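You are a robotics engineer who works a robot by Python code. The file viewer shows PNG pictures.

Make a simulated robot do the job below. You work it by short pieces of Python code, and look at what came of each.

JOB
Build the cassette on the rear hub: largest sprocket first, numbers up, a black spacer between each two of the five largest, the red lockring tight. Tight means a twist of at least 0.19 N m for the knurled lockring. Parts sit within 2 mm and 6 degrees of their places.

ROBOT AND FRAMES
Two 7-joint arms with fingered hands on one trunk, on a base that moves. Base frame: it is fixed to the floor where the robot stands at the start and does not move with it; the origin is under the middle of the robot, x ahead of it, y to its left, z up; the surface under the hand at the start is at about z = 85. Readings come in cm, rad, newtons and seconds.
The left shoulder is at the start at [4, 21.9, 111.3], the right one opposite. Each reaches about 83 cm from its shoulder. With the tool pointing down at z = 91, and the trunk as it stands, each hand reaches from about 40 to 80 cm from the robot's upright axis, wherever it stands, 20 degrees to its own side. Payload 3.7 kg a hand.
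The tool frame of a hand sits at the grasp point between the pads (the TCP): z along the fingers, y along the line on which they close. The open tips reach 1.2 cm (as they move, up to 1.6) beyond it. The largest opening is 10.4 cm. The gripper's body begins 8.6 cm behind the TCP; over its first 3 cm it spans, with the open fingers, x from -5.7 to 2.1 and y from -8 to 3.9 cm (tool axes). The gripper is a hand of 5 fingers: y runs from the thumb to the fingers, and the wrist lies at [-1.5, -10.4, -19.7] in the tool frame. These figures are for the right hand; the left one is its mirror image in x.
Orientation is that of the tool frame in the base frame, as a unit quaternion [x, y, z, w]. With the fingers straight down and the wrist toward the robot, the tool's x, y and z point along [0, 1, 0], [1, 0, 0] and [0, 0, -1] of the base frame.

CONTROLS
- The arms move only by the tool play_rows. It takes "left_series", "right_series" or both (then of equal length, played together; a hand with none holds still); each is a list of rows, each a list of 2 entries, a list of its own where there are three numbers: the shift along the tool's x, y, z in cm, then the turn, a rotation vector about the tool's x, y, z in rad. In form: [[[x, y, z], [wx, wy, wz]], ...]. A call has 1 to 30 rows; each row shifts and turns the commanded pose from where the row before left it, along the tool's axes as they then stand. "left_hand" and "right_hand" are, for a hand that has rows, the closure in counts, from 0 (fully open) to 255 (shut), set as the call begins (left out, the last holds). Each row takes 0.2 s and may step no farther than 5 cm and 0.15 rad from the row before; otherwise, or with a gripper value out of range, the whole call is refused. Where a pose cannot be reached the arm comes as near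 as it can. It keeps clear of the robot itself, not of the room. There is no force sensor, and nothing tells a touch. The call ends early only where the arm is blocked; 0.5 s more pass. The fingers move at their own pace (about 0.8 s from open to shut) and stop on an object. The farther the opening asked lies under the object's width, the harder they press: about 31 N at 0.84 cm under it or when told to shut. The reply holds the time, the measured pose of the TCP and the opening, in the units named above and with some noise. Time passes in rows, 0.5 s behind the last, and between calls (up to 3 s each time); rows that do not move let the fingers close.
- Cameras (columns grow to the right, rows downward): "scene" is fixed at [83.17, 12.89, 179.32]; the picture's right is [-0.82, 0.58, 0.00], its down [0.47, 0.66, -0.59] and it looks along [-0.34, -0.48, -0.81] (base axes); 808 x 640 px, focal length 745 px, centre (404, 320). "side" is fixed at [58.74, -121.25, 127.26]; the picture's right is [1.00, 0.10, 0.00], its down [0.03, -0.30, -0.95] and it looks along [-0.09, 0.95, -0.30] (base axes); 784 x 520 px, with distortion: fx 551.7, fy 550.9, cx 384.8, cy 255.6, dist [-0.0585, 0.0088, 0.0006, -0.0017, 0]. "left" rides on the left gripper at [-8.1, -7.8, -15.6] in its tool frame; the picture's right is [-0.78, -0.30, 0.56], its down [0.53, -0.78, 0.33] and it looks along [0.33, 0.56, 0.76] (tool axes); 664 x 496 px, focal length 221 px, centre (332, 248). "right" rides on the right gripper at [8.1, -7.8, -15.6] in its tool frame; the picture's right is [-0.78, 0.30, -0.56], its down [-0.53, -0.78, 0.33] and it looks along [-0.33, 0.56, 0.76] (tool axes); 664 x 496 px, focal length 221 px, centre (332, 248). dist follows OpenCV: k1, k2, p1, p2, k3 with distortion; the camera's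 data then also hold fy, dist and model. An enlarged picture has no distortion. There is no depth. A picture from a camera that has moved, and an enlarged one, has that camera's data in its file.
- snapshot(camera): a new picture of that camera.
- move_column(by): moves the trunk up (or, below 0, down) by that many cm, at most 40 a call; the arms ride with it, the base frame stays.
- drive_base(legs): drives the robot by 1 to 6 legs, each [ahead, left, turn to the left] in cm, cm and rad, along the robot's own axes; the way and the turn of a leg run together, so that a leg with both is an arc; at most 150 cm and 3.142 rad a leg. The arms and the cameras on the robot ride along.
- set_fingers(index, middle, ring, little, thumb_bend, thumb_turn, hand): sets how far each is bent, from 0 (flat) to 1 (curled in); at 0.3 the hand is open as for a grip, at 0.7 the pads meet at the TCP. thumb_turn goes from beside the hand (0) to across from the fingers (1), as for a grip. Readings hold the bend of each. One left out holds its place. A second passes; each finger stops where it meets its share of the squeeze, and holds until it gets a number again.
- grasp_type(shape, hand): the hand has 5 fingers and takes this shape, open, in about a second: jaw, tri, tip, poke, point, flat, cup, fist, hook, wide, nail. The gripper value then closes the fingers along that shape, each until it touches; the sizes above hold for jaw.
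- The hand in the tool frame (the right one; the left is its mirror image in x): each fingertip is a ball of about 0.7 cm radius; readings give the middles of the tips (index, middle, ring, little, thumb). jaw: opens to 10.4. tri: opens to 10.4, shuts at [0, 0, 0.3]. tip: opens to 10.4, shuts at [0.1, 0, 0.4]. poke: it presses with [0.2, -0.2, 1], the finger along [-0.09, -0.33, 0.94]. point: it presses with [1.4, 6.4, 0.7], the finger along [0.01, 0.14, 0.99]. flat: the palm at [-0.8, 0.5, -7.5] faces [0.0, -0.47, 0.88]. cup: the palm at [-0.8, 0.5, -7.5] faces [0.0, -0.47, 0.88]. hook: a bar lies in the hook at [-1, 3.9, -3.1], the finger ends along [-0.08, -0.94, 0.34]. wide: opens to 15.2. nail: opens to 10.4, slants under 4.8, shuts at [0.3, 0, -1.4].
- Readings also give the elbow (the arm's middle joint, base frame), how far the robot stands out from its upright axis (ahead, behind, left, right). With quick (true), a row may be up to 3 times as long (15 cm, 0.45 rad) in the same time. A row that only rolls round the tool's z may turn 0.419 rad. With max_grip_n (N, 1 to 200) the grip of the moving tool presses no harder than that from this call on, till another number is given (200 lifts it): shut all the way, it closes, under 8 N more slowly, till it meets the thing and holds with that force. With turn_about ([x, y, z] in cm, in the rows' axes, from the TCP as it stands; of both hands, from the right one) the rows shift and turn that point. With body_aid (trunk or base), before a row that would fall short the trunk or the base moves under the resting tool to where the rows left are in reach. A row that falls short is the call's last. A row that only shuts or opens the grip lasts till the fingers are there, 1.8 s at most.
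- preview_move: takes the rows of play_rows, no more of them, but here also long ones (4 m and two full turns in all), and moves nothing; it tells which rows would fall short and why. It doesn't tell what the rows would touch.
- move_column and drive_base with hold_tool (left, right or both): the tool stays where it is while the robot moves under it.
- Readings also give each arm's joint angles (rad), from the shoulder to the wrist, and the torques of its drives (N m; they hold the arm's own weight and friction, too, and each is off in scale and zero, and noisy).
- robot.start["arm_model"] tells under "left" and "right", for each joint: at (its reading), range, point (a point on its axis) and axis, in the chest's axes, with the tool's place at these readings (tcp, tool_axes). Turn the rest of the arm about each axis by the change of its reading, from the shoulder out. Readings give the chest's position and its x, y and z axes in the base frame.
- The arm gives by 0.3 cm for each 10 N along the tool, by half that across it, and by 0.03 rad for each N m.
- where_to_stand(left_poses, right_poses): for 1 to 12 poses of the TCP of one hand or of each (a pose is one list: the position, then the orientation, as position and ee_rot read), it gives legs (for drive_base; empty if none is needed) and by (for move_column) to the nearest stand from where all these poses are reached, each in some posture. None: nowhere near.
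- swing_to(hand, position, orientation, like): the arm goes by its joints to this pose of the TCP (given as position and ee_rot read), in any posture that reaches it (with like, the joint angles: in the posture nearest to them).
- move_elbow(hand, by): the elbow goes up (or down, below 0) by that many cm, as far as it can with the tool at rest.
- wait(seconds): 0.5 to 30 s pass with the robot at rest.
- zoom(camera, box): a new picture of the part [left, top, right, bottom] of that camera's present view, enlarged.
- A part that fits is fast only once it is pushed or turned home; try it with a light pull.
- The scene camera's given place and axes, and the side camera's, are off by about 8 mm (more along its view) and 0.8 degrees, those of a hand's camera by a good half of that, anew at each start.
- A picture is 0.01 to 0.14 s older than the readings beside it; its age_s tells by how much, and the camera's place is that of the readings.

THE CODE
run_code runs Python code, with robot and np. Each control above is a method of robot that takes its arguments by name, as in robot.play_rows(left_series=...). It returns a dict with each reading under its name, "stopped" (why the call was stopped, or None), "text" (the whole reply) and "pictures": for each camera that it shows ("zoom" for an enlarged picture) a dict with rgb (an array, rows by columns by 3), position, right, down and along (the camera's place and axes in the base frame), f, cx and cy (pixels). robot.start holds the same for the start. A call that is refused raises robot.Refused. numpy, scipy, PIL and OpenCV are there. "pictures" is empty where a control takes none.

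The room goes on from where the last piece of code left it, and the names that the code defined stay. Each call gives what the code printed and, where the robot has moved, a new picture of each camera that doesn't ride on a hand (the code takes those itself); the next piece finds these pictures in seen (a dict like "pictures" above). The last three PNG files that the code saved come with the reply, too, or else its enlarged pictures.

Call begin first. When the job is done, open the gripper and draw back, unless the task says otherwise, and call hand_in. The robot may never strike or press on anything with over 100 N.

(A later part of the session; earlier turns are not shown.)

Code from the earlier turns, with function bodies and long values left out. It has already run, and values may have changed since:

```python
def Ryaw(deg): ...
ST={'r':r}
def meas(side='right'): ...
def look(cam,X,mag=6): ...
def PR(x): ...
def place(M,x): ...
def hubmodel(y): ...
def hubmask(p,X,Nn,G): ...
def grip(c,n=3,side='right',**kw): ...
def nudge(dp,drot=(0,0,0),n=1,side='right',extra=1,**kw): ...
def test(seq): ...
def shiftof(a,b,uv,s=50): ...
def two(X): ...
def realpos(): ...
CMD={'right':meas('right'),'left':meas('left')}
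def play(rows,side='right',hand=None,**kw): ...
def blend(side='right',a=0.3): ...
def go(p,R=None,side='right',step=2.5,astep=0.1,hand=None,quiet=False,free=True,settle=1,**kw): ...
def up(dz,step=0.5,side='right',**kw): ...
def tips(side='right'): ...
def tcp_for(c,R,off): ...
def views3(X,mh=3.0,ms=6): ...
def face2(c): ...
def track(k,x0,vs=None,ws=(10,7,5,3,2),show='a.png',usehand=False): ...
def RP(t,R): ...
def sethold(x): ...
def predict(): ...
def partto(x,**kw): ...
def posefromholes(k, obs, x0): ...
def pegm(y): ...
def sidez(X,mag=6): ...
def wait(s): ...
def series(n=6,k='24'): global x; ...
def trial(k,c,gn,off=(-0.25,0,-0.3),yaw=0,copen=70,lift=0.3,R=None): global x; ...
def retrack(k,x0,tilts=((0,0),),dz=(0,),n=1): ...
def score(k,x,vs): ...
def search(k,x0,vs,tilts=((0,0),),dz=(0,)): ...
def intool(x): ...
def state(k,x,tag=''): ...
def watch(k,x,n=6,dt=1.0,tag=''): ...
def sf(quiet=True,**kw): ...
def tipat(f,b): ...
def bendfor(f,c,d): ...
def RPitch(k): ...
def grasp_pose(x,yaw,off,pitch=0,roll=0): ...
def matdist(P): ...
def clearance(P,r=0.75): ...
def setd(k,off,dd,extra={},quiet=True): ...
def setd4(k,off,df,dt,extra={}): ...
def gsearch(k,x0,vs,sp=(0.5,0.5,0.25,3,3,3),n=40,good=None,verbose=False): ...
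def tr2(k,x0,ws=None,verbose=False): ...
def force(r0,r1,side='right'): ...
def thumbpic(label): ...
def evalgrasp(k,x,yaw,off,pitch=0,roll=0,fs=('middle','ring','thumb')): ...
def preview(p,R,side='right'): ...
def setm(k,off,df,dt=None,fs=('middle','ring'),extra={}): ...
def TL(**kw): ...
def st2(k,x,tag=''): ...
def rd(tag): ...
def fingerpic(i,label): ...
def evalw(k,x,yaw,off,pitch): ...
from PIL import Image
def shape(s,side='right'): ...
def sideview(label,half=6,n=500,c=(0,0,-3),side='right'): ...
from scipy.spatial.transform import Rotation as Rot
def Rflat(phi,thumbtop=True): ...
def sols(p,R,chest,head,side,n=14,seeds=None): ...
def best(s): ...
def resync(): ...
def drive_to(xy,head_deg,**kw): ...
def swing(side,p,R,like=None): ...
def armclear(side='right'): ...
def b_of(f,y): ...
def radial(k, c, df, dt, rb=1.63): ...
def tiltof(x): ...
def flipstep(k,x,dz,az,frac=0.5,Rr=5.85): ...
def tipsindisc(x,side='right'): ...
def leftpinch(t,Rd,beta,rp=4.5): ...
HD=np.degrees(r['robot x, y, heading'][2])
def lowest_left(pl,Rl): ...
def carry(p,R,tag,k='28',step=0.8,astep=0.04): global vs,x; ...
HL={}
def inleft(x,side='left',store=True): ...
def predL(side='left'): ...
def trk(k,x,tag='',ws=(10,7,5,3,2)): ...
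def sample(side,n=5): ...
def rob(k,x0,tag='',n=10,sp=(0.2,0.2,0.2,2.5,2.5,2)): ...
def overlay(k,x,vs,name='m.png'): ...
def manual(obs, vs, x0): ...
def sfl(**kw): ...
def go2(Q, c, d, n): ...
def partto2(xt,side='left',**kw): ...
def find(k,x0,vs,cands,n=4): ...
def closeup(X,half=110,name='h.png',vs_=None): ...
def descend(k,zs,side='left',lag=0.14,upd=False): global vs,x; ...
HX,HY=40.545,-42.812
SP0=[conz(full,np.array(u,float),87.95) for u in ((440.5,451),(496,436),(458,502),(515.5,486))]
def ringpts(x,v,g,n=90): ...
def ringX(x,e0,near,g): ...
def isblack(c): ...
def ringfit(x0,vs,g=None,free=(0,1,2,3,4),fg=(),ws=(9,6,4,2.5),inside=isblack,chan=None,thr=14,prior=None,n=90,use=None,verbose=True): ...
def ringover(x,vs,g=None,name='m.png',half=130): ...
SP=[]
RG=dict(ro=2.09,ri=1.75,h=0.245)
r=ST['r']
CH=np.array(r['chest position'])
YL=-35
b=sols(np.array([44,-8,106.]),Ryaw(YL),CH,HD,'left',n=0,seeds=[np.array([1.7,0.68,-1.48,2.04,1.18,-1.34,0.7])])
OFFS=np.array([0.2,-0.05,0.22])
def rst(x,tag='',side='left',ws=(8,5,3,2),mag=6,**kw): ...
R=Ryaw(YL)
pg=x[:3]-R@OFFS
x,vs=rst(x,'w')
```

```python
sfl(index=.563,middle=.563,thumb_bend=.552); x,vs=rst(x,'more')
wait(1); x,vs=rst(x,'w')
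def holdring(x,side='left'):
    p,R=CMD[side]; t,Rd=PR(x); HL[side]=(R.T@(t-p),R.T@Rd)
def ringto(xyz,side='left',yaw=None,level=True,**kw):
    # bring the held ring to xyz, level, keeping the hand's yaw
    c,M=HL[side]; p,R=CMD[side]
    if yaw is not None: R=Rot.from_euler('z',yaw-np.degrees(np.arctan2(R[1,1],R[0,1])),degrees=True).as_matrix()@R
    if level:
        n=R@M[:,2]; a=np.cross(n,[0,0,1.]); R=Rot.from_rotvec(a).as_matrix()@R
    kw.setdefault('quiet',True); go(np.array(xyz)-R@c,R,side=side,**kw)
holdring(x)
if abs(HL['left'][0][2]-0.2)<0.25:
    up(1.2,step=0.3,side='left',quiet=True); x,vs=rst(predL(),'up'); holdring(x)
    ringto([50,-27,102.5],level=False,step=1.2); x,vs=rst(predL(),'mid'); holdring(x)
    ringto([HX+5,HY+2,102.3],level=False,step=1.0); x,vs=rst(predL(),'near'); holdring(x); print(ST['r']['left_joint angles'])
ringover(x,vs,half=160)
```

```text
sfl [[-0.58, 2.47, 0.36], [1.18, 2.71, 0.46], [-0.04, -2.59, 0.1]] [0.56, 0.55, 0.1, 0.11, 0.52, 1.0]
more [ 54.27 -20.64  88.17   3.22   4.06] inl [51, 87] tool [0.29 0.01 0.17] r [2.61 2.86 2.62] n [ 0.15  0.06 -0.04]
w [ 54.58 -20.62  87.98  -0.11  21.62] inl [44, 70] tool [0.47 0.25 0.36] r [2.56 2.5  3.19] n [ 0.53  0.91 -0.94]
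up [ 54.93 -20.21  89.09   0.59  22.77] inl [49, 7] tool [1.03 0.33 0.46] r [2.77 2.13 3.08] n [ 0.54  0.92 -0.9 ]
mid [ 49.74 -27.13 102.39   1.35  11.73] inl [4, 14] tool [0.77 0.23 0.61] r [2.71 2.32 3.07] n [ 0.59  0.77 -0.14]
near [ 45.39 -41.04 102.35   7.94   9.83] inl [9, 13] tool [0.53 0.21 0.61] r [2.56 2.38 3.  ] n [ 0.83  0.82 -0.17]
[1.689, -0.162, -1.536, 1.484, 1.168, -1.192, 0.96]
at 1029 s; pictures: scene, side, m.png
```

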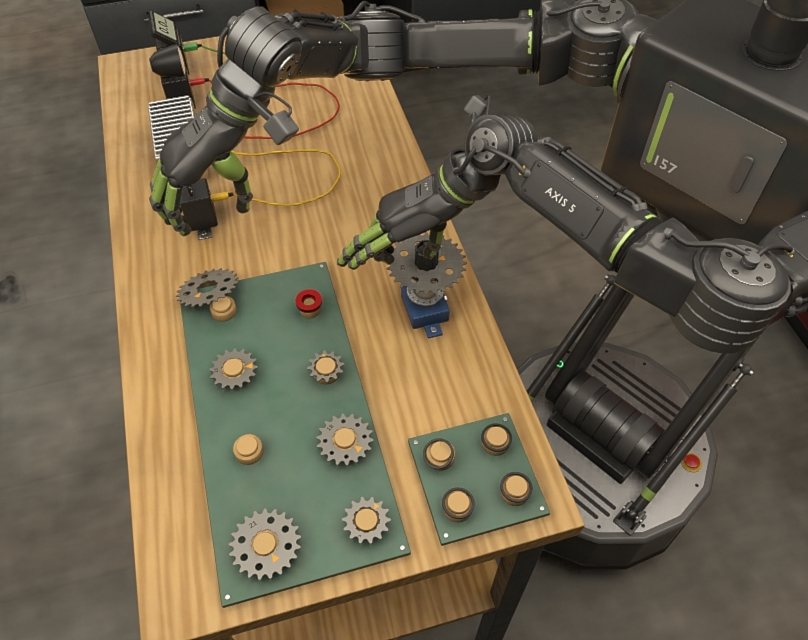

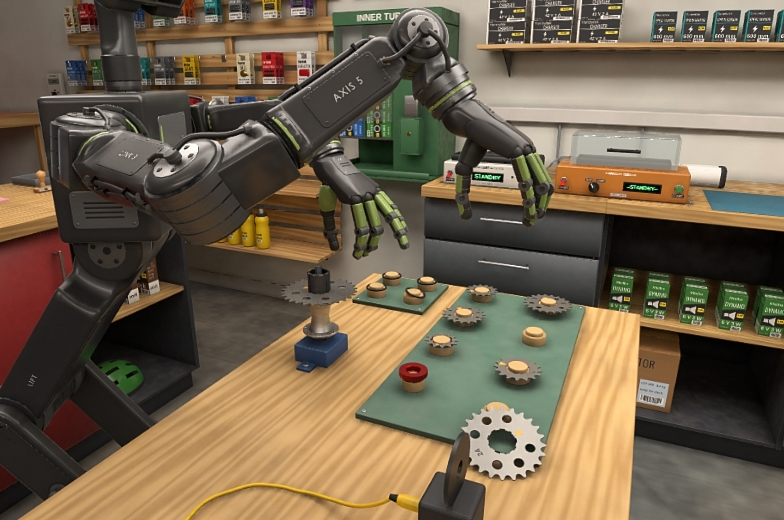

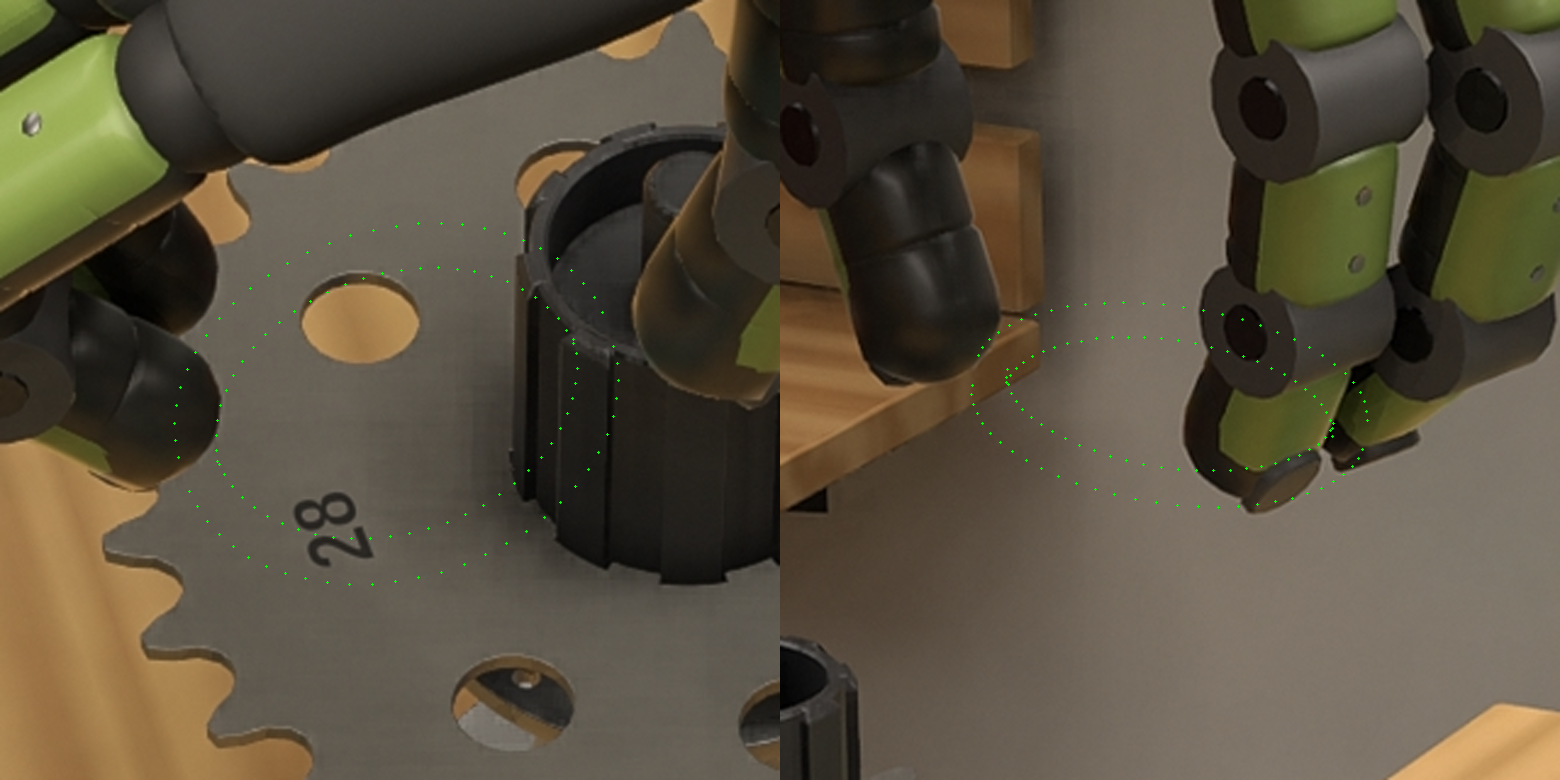

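```python
go(np.array([50,-30,104.]),Ryaw(YL),side='left')
c=SP[0][:3]; vs=[look('scene',c),look('side',c)]
x,g,inl=ringfit(np.array([54.5,-20.7,88.0,0,12,0.]),vs,ws=(14,9,6,4,2.5))
ringover(x,vs,half=140)
```

```text
go left [ 50. -30. 104.] yaw -35.0 err [-0.33  0.08  0.11] [0.1  0.05 0.03] q [ 1.66  0.14 -1.48  1.58  1.25 -1.17  0.73]
ring [ 54.598 -20.606  87.966  -0.507  17.027] {} inl [143, 104]
at 1031 s; pictures: scene, side, m.png
```

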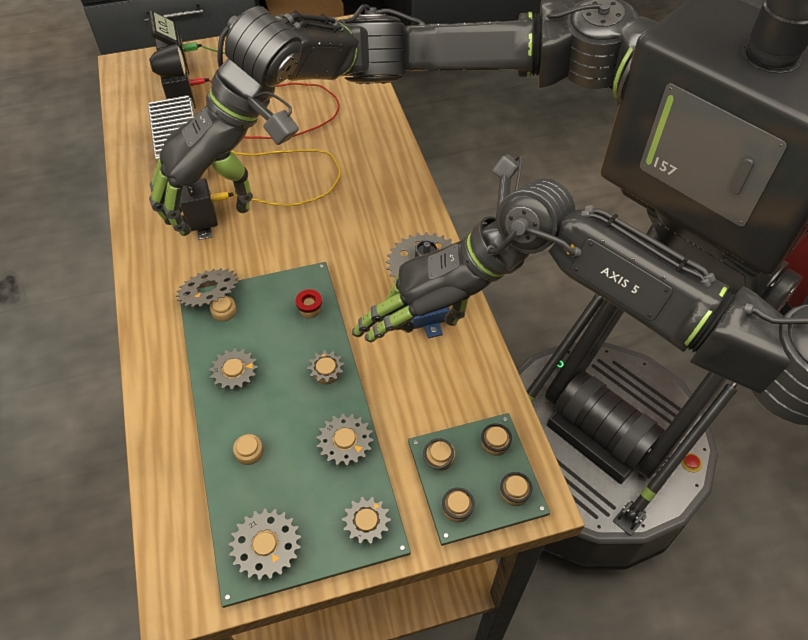

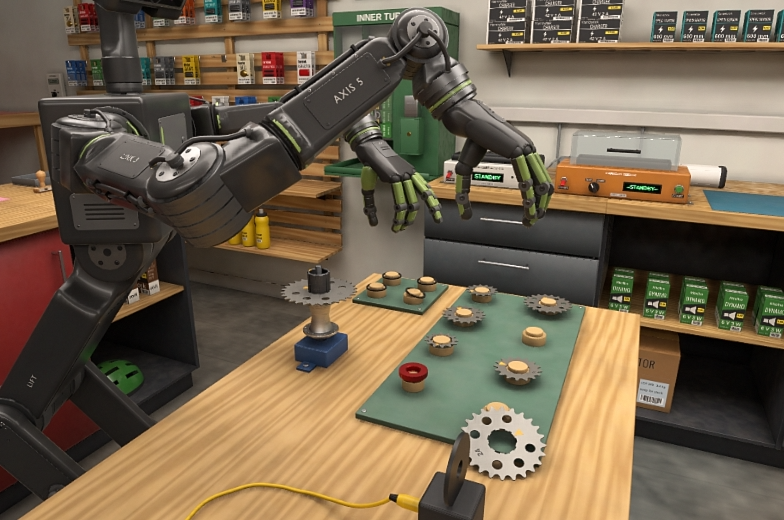

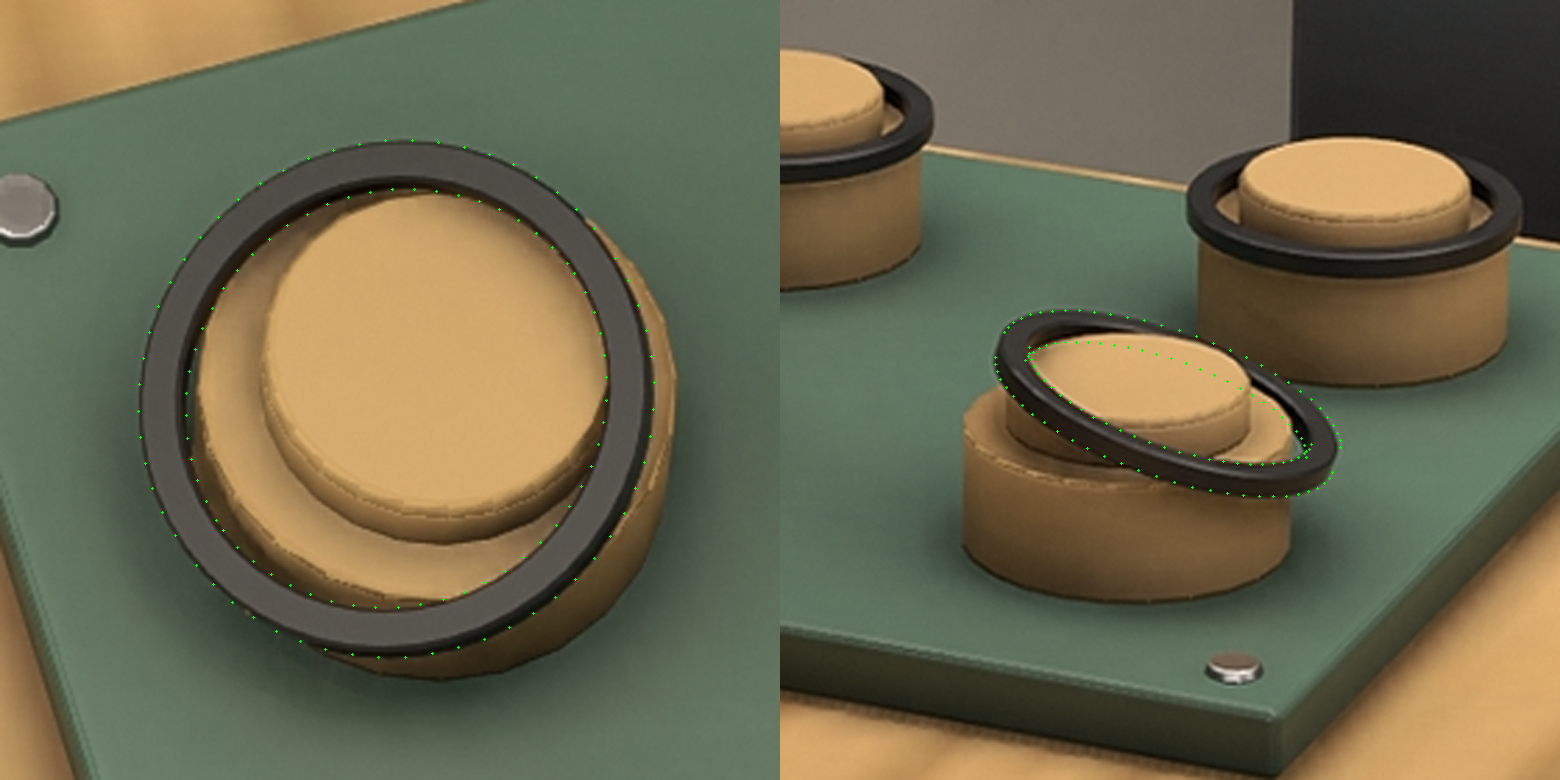

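```python
SP0t=x.copy()
sfl(index=.50,middle=.50,ring=.02,little=.02,thumb_bend=.50); wait(0.5); print(ST['r']['left_fingertips'])
OFFC=np.array([0.22,-0.1,-0.40])
x=SP[1].copy(); R=Ryaw(-40); pg=x[:3]-R@OFFC
go(pg+np.array([0,0,7.]),R,side='left'); go(pg+np.array([0,0,1.5]),R,side='left',step=1.2)
go(pg,R,side='left',step=0.4)
x,vs=rst(x,'down')
for bf,bt in ((.54,.53),(.556,.546),(.565,.554)):
    sfl(index=bf,middle=bf,thumb_bend=bt); x,vs=rst(x,'close')
up(0.4,step=0.1,side='left',quiet=True); x,vs=rst(x+np.array([0,0,.25,0,0,0]),'up')
wait(1.5); x,vs=rst(x,'w')
ringover(x,vs,half=160)
```

```text
sfl [[-0.61, 3.18, 0.41], [1.13, 3.35, 0.44], [0.05, -3.34, 0.33]] [0.5, 0.5, 0.02, 0.0, 0.58, 0.99]
[[-0.61, 3.18, 0.41], [1.13, 3.35, 0.44], [3.17, 9.58, -2.14], [5.35, 7.67, -3.6], [0.05, -3.34, 0.33]]
go left [ 46.517 -18.231  94.462] yaw -40.0 err [ 0.08 -0.11 -0.12] [-0.26  0.01 -0.1 ] q [ 1.46  0.54 -1.55  1.87  1.14 -0.99  0.56]
go left [ 46.517 -18.231  88.962] yaw -40.0 err [-0.04  0.05 -0.06] [-0.3   0.11 -0.1 ] q [ 1.35  0.53 -1.59  1.83  1.02 -0.92  0.56]
go left [ 46.517 -18.231  87.462] yaw -40.0 err [-0.1  -0.16  0.02] [-0.3   0.11 -0.1 ] q [ 1.32  0.52 -1.6   1.82  0.98 -0.9   0.57]
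down [ 46.59 -17.99  87.88   0.25   0.4 ] inl [56, 40] tool [ 0.29 -0.11 -0.42] r [3.55 3.56 3.29] n [-0.64 -0.71 -0.66]
   sfl [[-0.6, 2.83, 0.4], [1.12, 2.8, 0.38], [0.01, -2.99, 0.3]] [0.54, 0.54, 0.02, 0.0, 0.55, 1.0]
close [ 46.58 -17.99  87.87  -0.01   0.65] inl [55, 37] tool [ 0.28 -0.11 -0.4 ] r [3.08 3.04 2.88] n [-0.66 -0.63 -0.61]
   sfl [[-0.6, 2.62, 0.4], [1.12, 2.73, 0.45], [0.07, -2.93, 0.33]] [0.55, 0.55, 0.02, 0.0, 0.55, 1.0]
close [ 46.55 -18.02  87.83  -1.34   1.54] inl [56, 34] tool [ 0.24 -0.12 -0.36] r [2.86 2.99 2.81] n [-0.65 -0.64 -0.59]
   sfl [[-0.61, 2.53, 0.38], [1.16, 2.55, 0.44], [0.04, -2.82, 0.26]] [0.56, 0.56, 0.02, 0.0, 0.51, 1.0]
close [ 46.6  -18.02  87.85  -0.14   1.  ] inl [60, 33] tool [ 0.27 -0.08 -0.39] r [2.76 2.79 2.74] n [-0.62 -0.66 -0.56]
up [ 46.66 -18.03  88.27   4.36  -2.59] inl [35, 58] tool [ 0.28 -0.05 -0.4 ] r [2.76 2.73 2.78] n [-0.53 -0.75 -0.55]
w [ 46.65 -18.01  88.26   4.55  -2.55] inl [32, 64] tool [ 0.29 -0.06 -0.39] r [2.78 2.75 2.76] n [-0.51 -0.73 -0.55]
at 1043 s; pictures: scene, side, m.png
```

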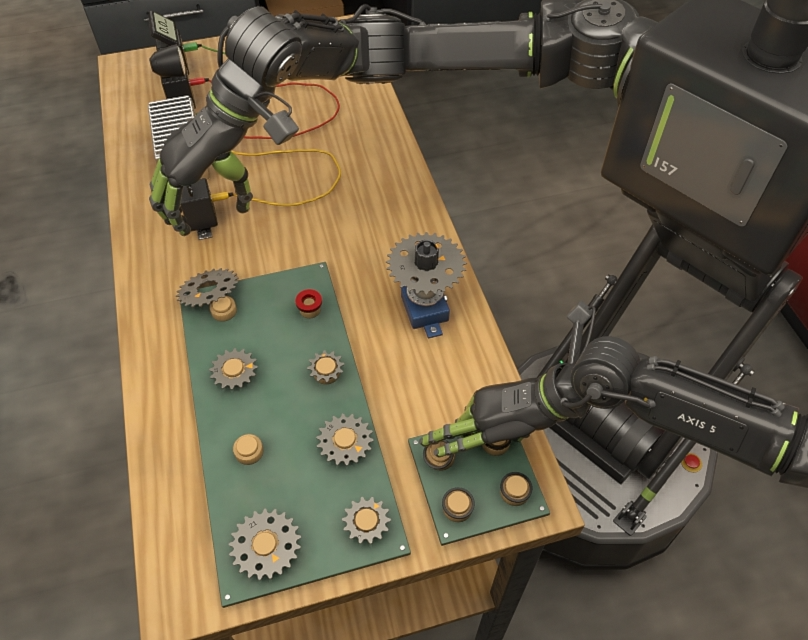

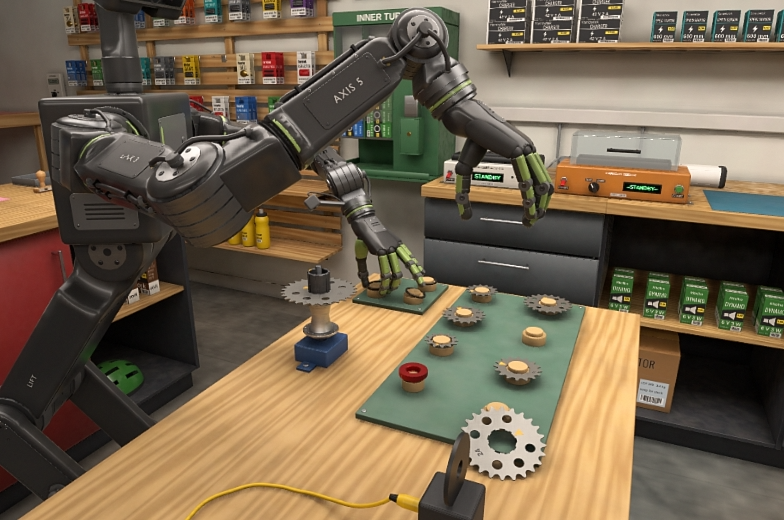

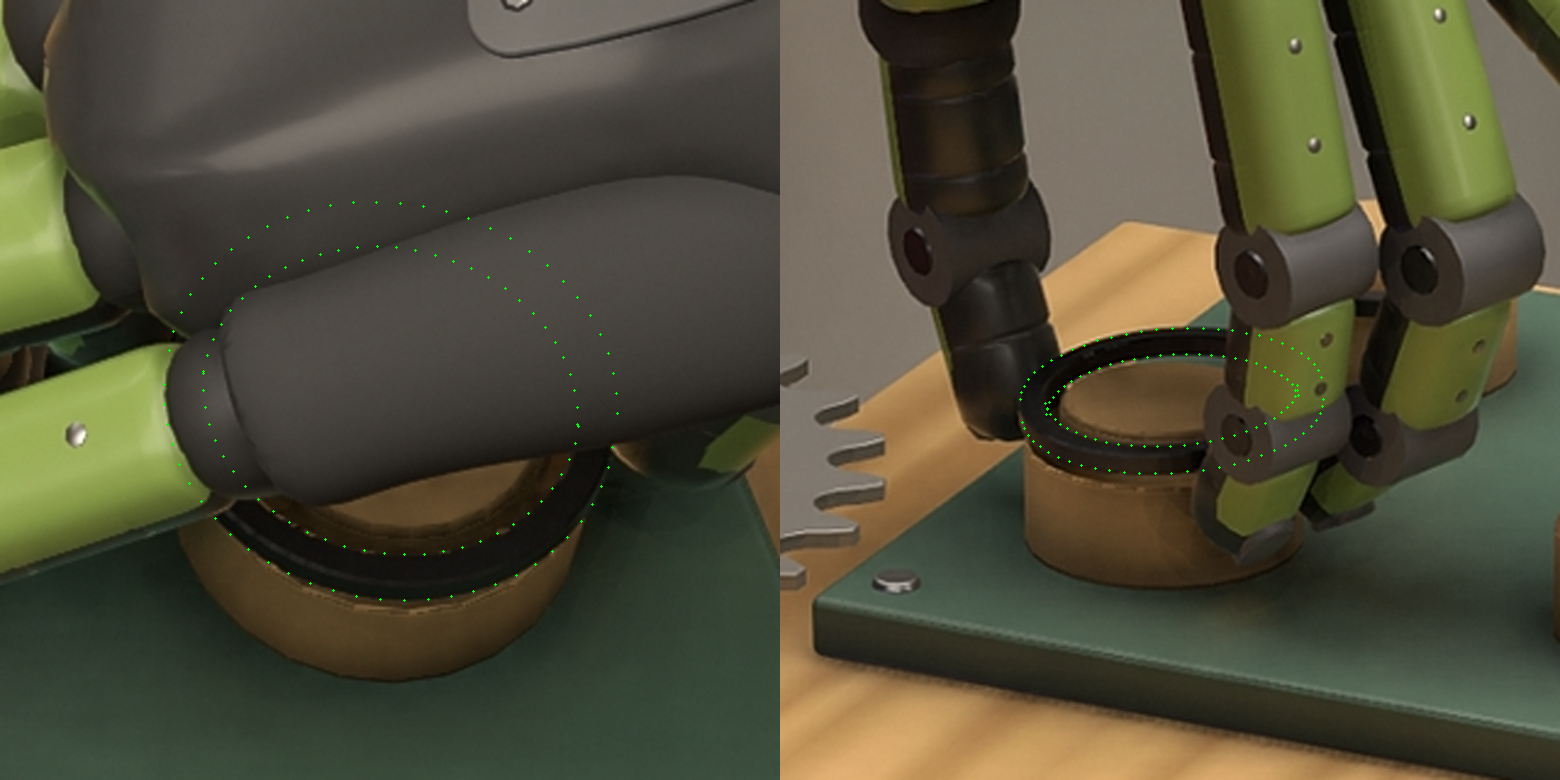

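```python
import inspect
holdring(x)
for dz in (0.4,0.5):
    up(dz,step=0.2,side='left',quiet=True)
    xp=predL('left')
    x,vs=rst(xp,'lift')
    print(np.round(xp,2))
ringover(x,vs)
```

```text
lift [ 46.68 -17.96  88.63   4.69  -3.22] inl [39, 73] tool [ 0.37 -0.06 -0.37] r [2.8  2.71 2.78] n [-0.49 -0.73 -0.5 ]
[ 46.62 -18.02  88.65   4.51  -2.55  -0.01]
lift [ 46.69 -17.93  89.06   4.69  -3.36] inl [39, 70] tool [ 0.39 -0.06 -0.28] r [2.81 2.71 2.78] n [-0.41 -0.65 -0.41]
[ 46.63 -18.    89.16   4.49  -2.56  -0.02]
at 1045 s; pictures: scene, side, m.png
```

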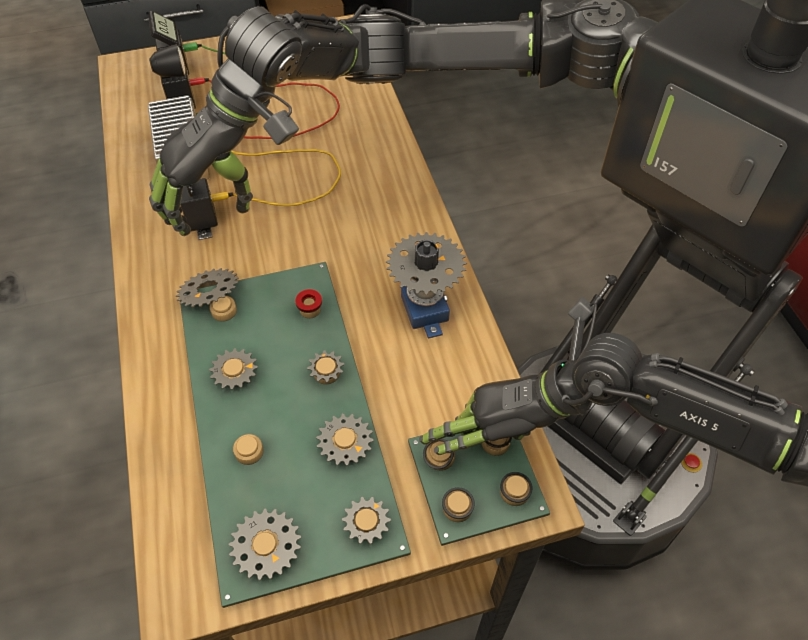

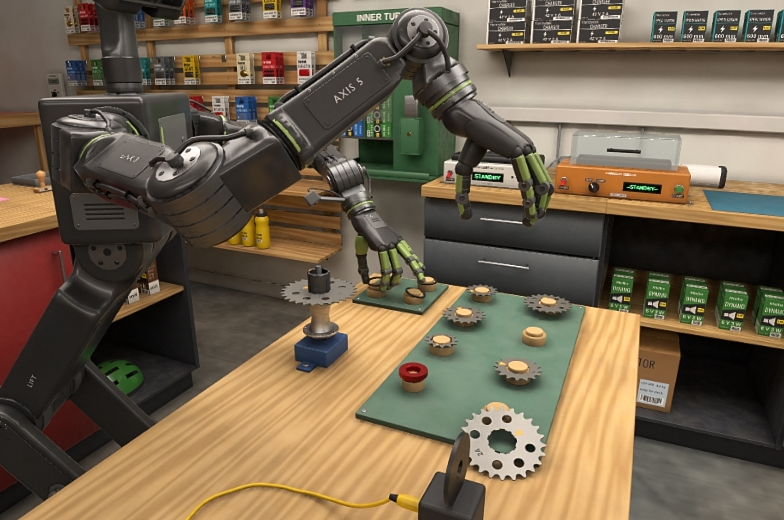

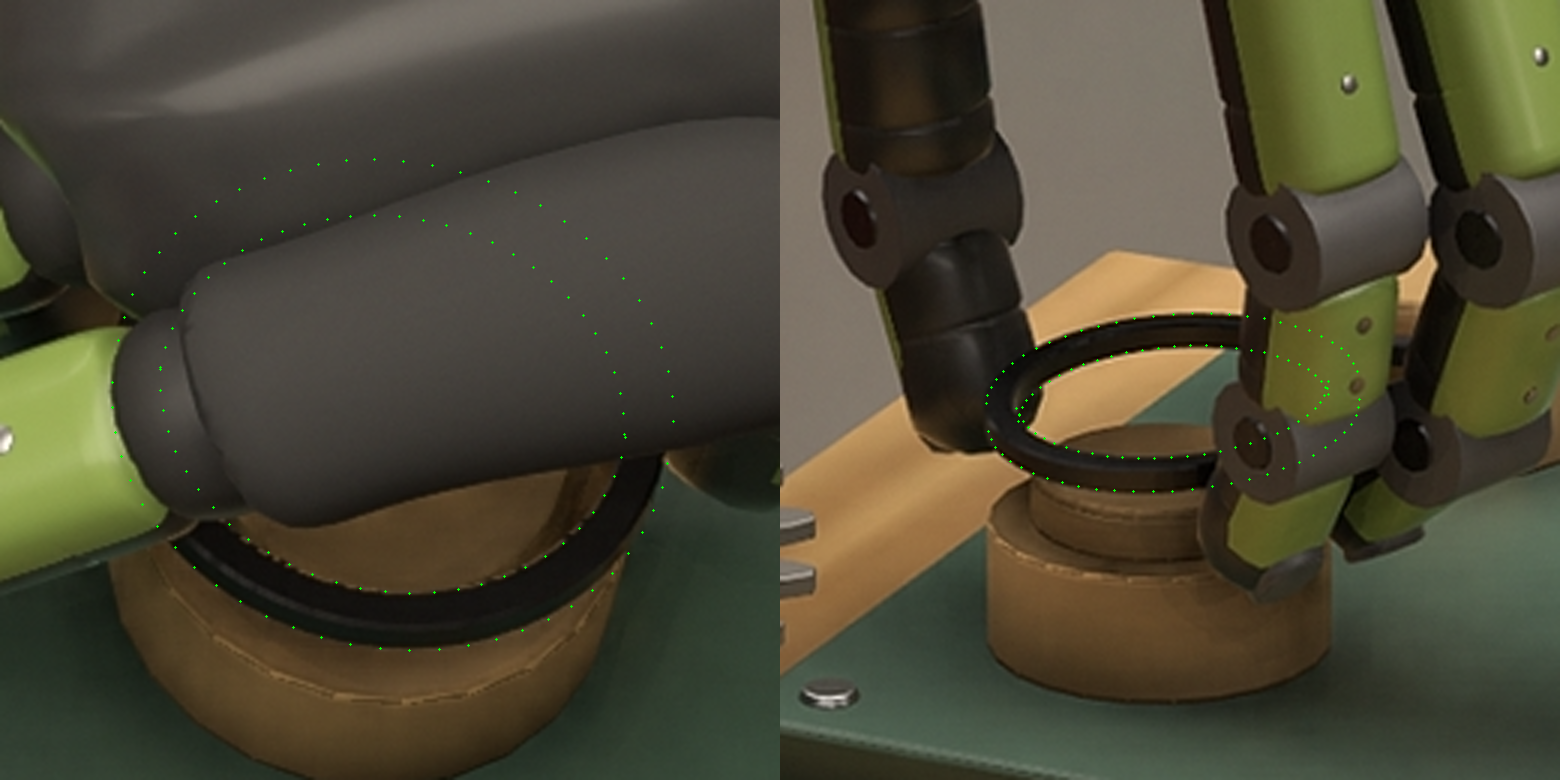

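```python
for i in range(3):
    wait(2.0)
    x,vs=rst(x,'wait%d'%i)
sample('left',3)
ringover(x,vs)
print(CMD['left'][0], meas('left')[0])
```

```text
wait0 [ 46.69 -17.94  89.09   4.72  -3.27] inl [43, 72] tool [ 0.37 -0.06 -0.31] r [2.8  2.71 2.78] n [-0.44 -0.68 -0.45]
wait1 [ 46.69 -17.94  89.08   4.8   -3.32] inl [43, 74] tool [ 0.37 -0.06 -0.31] r [2.8  2.71 2.79] n [-0.43 -0.68 -0.44]
wait2 [ 46.69 -17.94  89.09   4.74  -3.29] inl [43, 75] tool [ 0.37 -0.06 -0.31] r [2.8  2.71 2.78] n [-0.43 -0.68 -0.44]
   mean [-0.61  2.53  0.38  1.16  2.55  0.44  0.04 -2.82  0.26] range [0. 0. 0. 0. 0. 0. 0. 0. 0.] [0.56, 0.56, 0.02, 0.0, 0.49, 1.0]
[ 46.492 -18.267  88.776] [ 46.51 -18.24  88.81]
at 1053 s; pictures: scene, side, m.png
```

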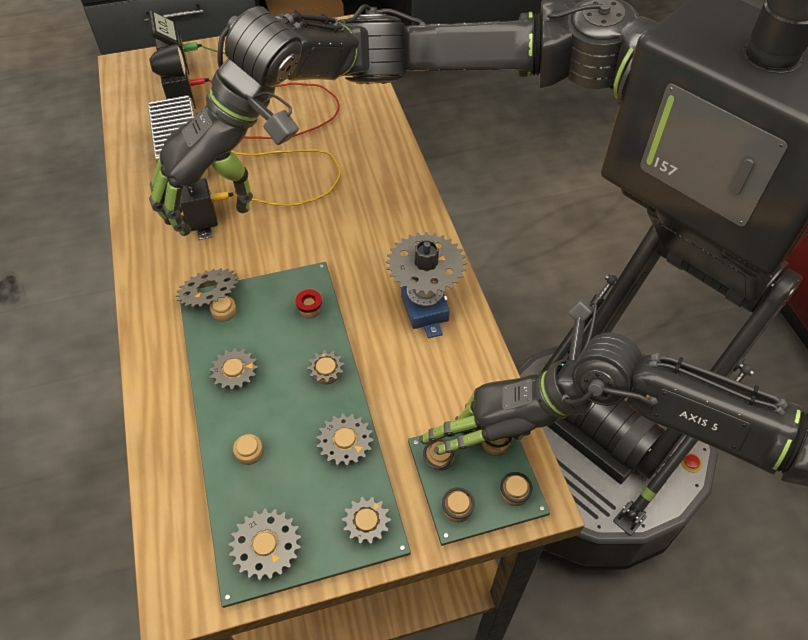

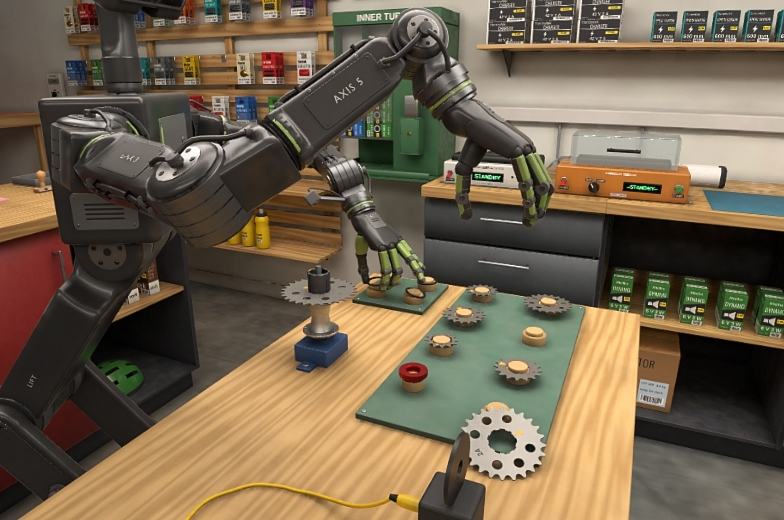

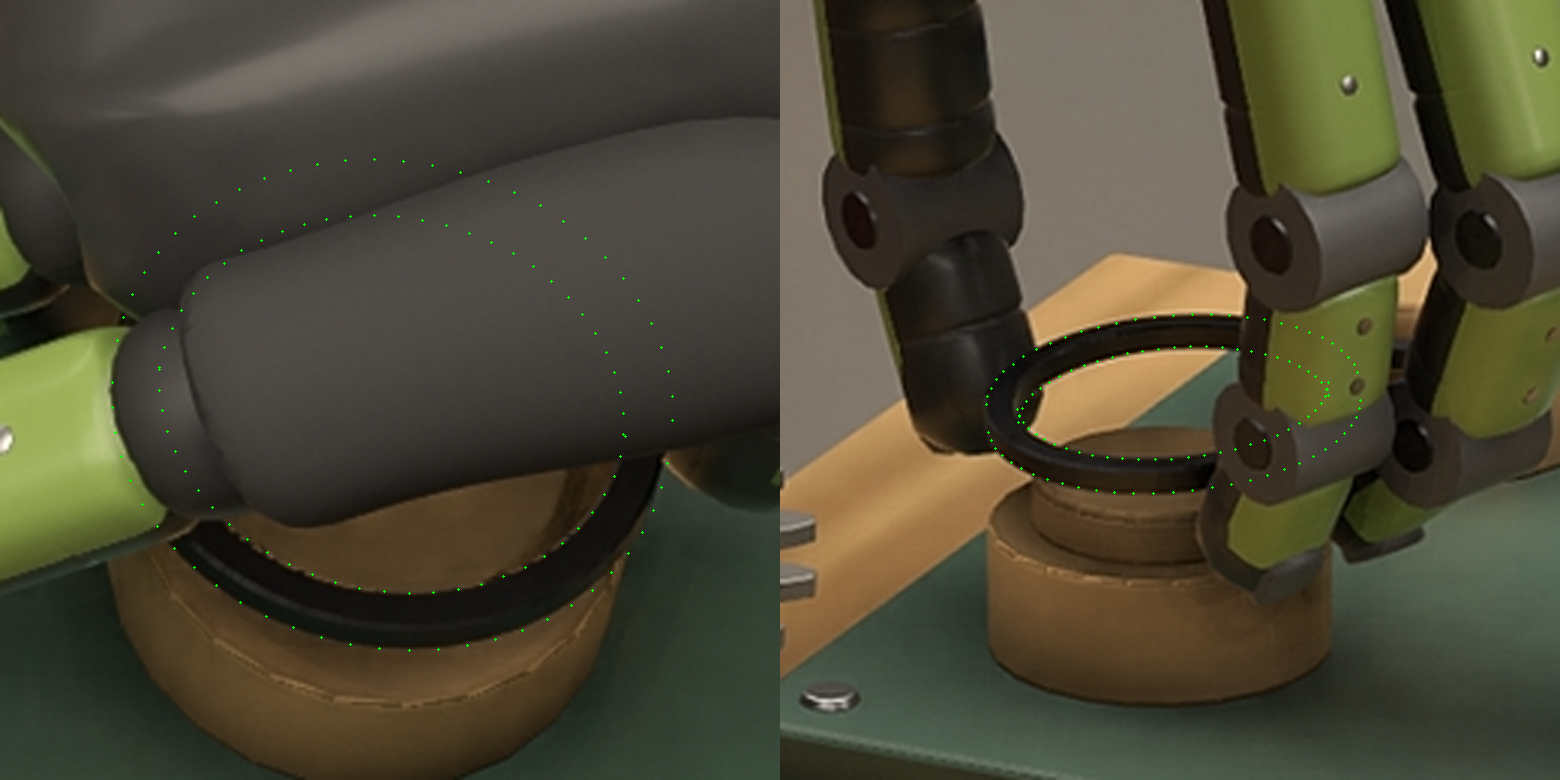

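```python
holdring(x)
for P in ([46.7,-17.9,91.5],[46,-30,91.5],[46,-30,102.5],[HX,HY,102.5],[HX,HY,97.5]):
    c,M=HL['left']; R=CMD['left'][1]
    print(P,best(sols(np.array(P)-R@c,R,CH,HD,'left',n=0,seeds=[np.array(ST['r']['left_joint angles'])])))
ringto([46.7,-17.9,91.5],level=False,step=0.4)
x,vs=rst(predL('left'),'a')
ringto([46,-30,91.5],level=False,step=0.8)
x,vs=rst(predL('left'),'b')
ringover(x,vs); print(ST['r']['left_joint angles'],ST['r']['chest position'])
```

```text
[46.7, -17.9, 91.5] 0.68
[46, -30, 91.5] 0.57
[46, -30, 102.5] 0.57
[40.545, -42.812, 102.5] 0.19
[40.545, -42.812, 97.5] 0.2
a [ 46.71 -18.01  91.55   4.8   -2.9 ] inl [54, 76] tool [ 0.29  0.01 -0.33] r [2.71 2.67 2.84] n [-0.45 -0.69 -0.49]
b [ 45.87 -30.19  91.53   5.58  -3.33] inl [72, 66] tool [ 0.18 -0.04 -0.34] r [2.72 2.75 2.78] n [-0.46 -0.72 -0.52]
[1.374, 0.185, -1.569, 1.719, 0.937, -1.066, 0.775] [0.79, -25.79, 117.68]
at 1058 s; pictures: scene, side, m.png
```

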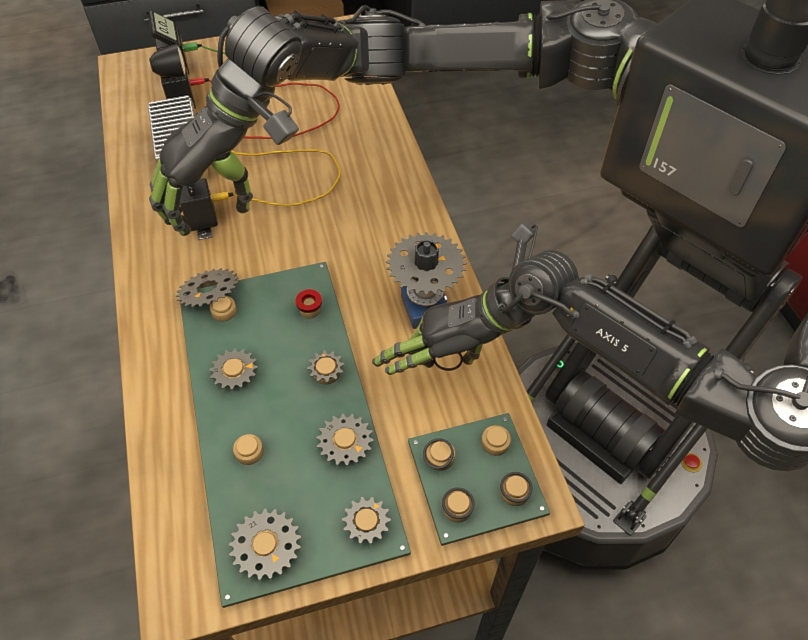

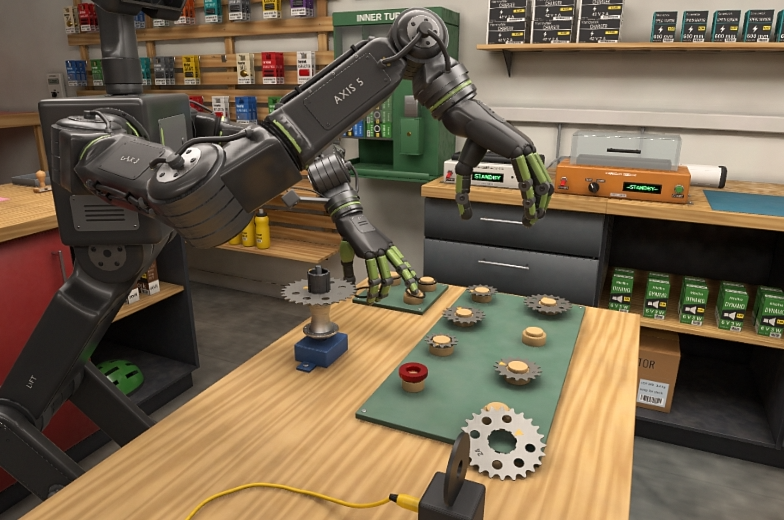

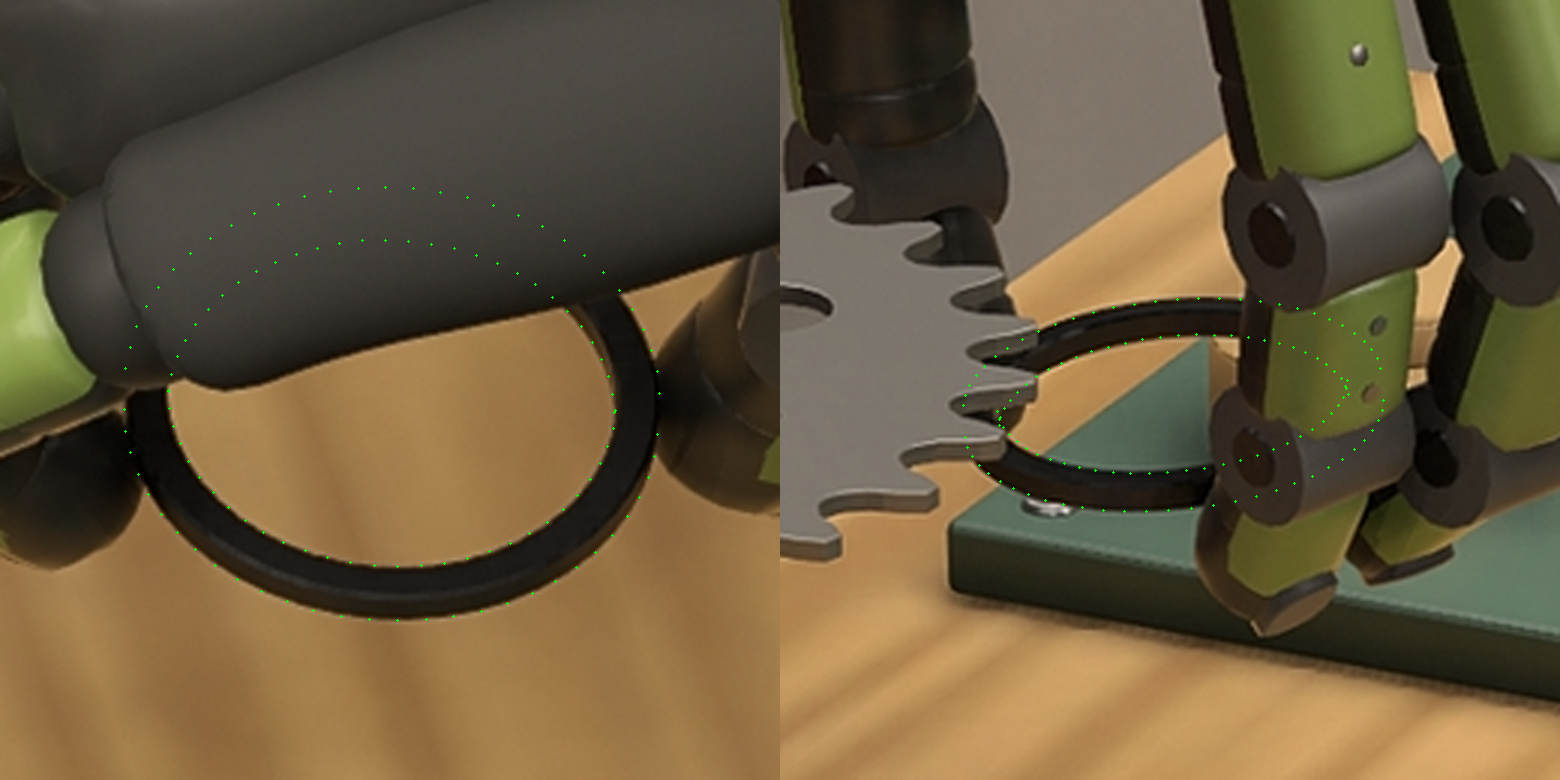

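```python
holdring(x)
ringto([46,-30,91.5],level=True,step=0.4,astep=0.02)
x,vs=rst(predL('left'),'lev'); 
holdring(x)
ringto([46,-31,102.6],level=False,step=0.6)
x,vs=rst(predL('left'),'high')
ringover(x,vs); print(ST['r']['left_joint angles'],ST['r']['chest position'])
```

```text
lev [ 46.14 -29.87  91.5    0.11  -0.28] inl [35, 75] tool [ 0.34 -0.02 -0.34] r [2.76 2.69 2.81] n [-0.43 -0.7  -0.49]
high [ 45.85 -31.   102.48   0.63  -0.8 ] inl [67, 53] tool [ 0.31 -0.14 -0.25] r [2.85 2.8  2.7 ] n [-0.34 -0.62 -0.39]
[1.548, 0.197, -1.412, 1.714, 1.232, -1.138, 0.726] [0.82, -25.92, 117.46]
at 1065 s; pictures: scene, side, m.png
```

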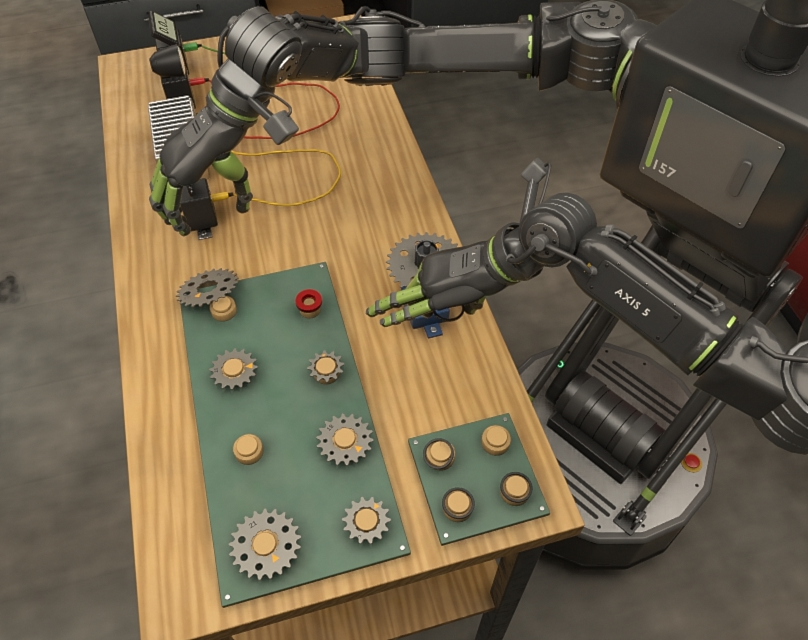

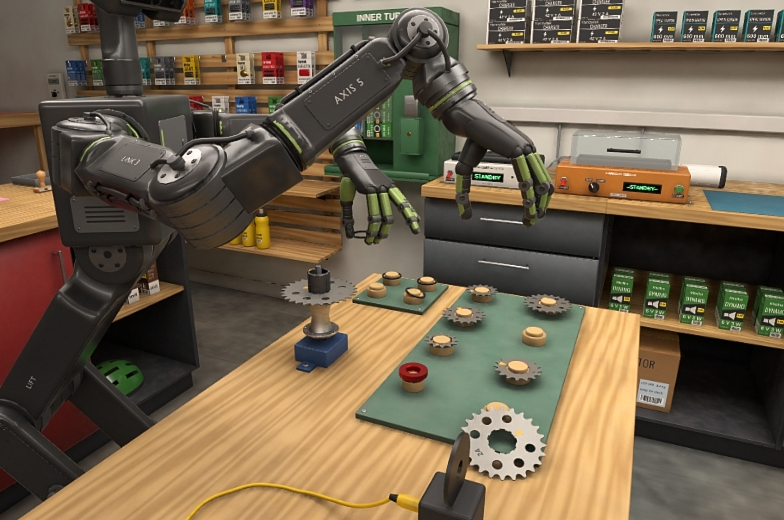

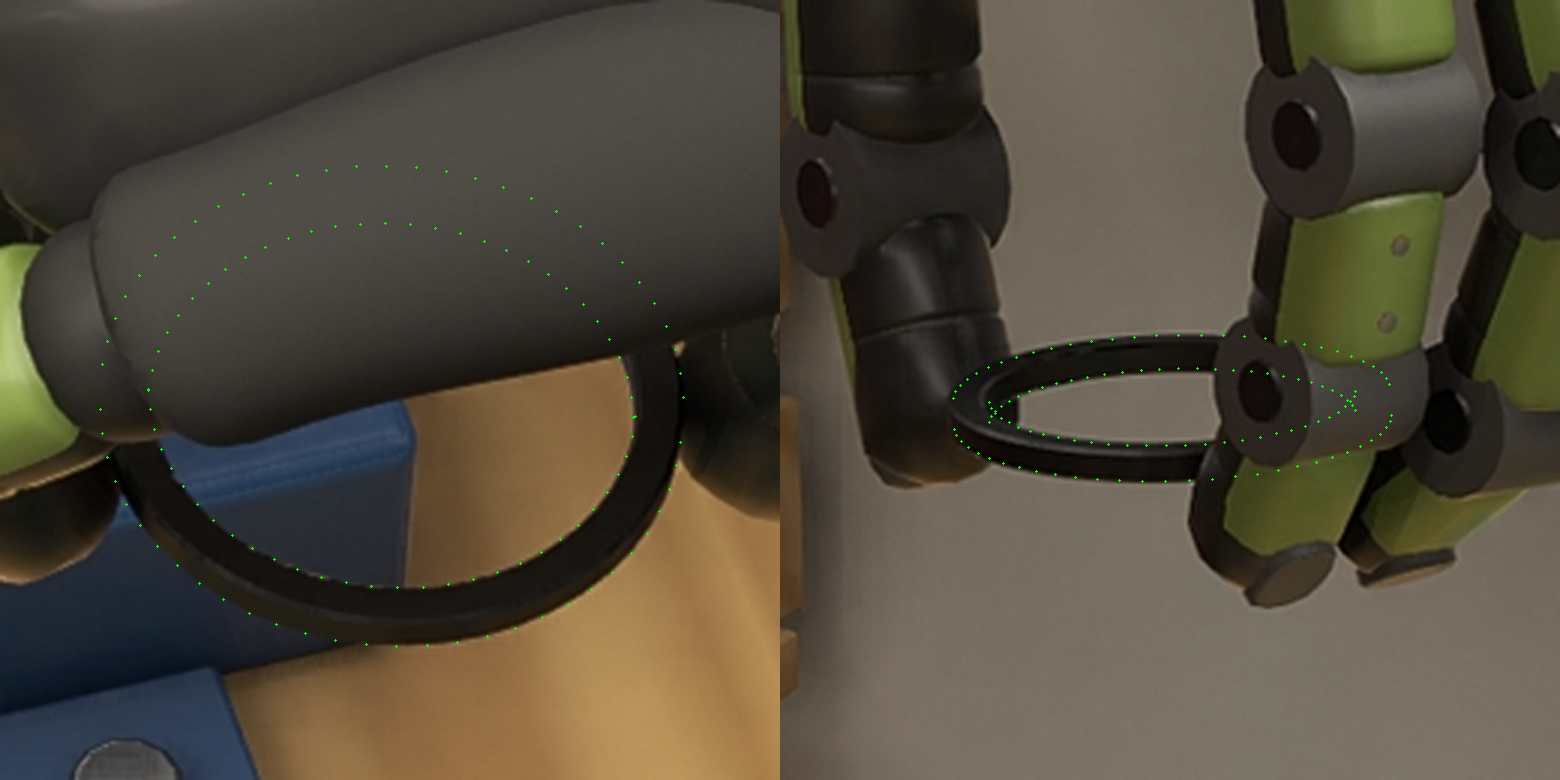

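```python
holdring(x)
ringto([HX,HY,102.6],level=False,step=0.7)
x,vs=rst(predL('left'),'over')
holdring(x)
ringto([HX,HY,100.6],level=True,step=0.3,astep=0.02)
x,vs=rst(predL('left'),'100.6')
ringover(x,vs,half=170); print(ST['r']['left_joint angles'],ST['r']['chest position'])
```

```text
over [ 40.67 -42.92 102.63   0.62  -0.72] inl [102, 48] tool [ 0.34  0.02 -0.3 ] r [2.72 2.64 2.86] n [-0.38 -0.66 -0.44]
100.6 [ 40.48 -42.83 100.58   0.12   0.69] inl [50, 46] tool [ 0.34 -0.04 -0.29] r [2.78 2.71 2.78] n [-0.35 -0.63 -0.46]
[1.623, -0.119, -1.564, 1.627, 1.14, -1.073, 1.038] [0.83, -26.0, 117.88]
at 1071 s; pictures: scene, side, m.png
```

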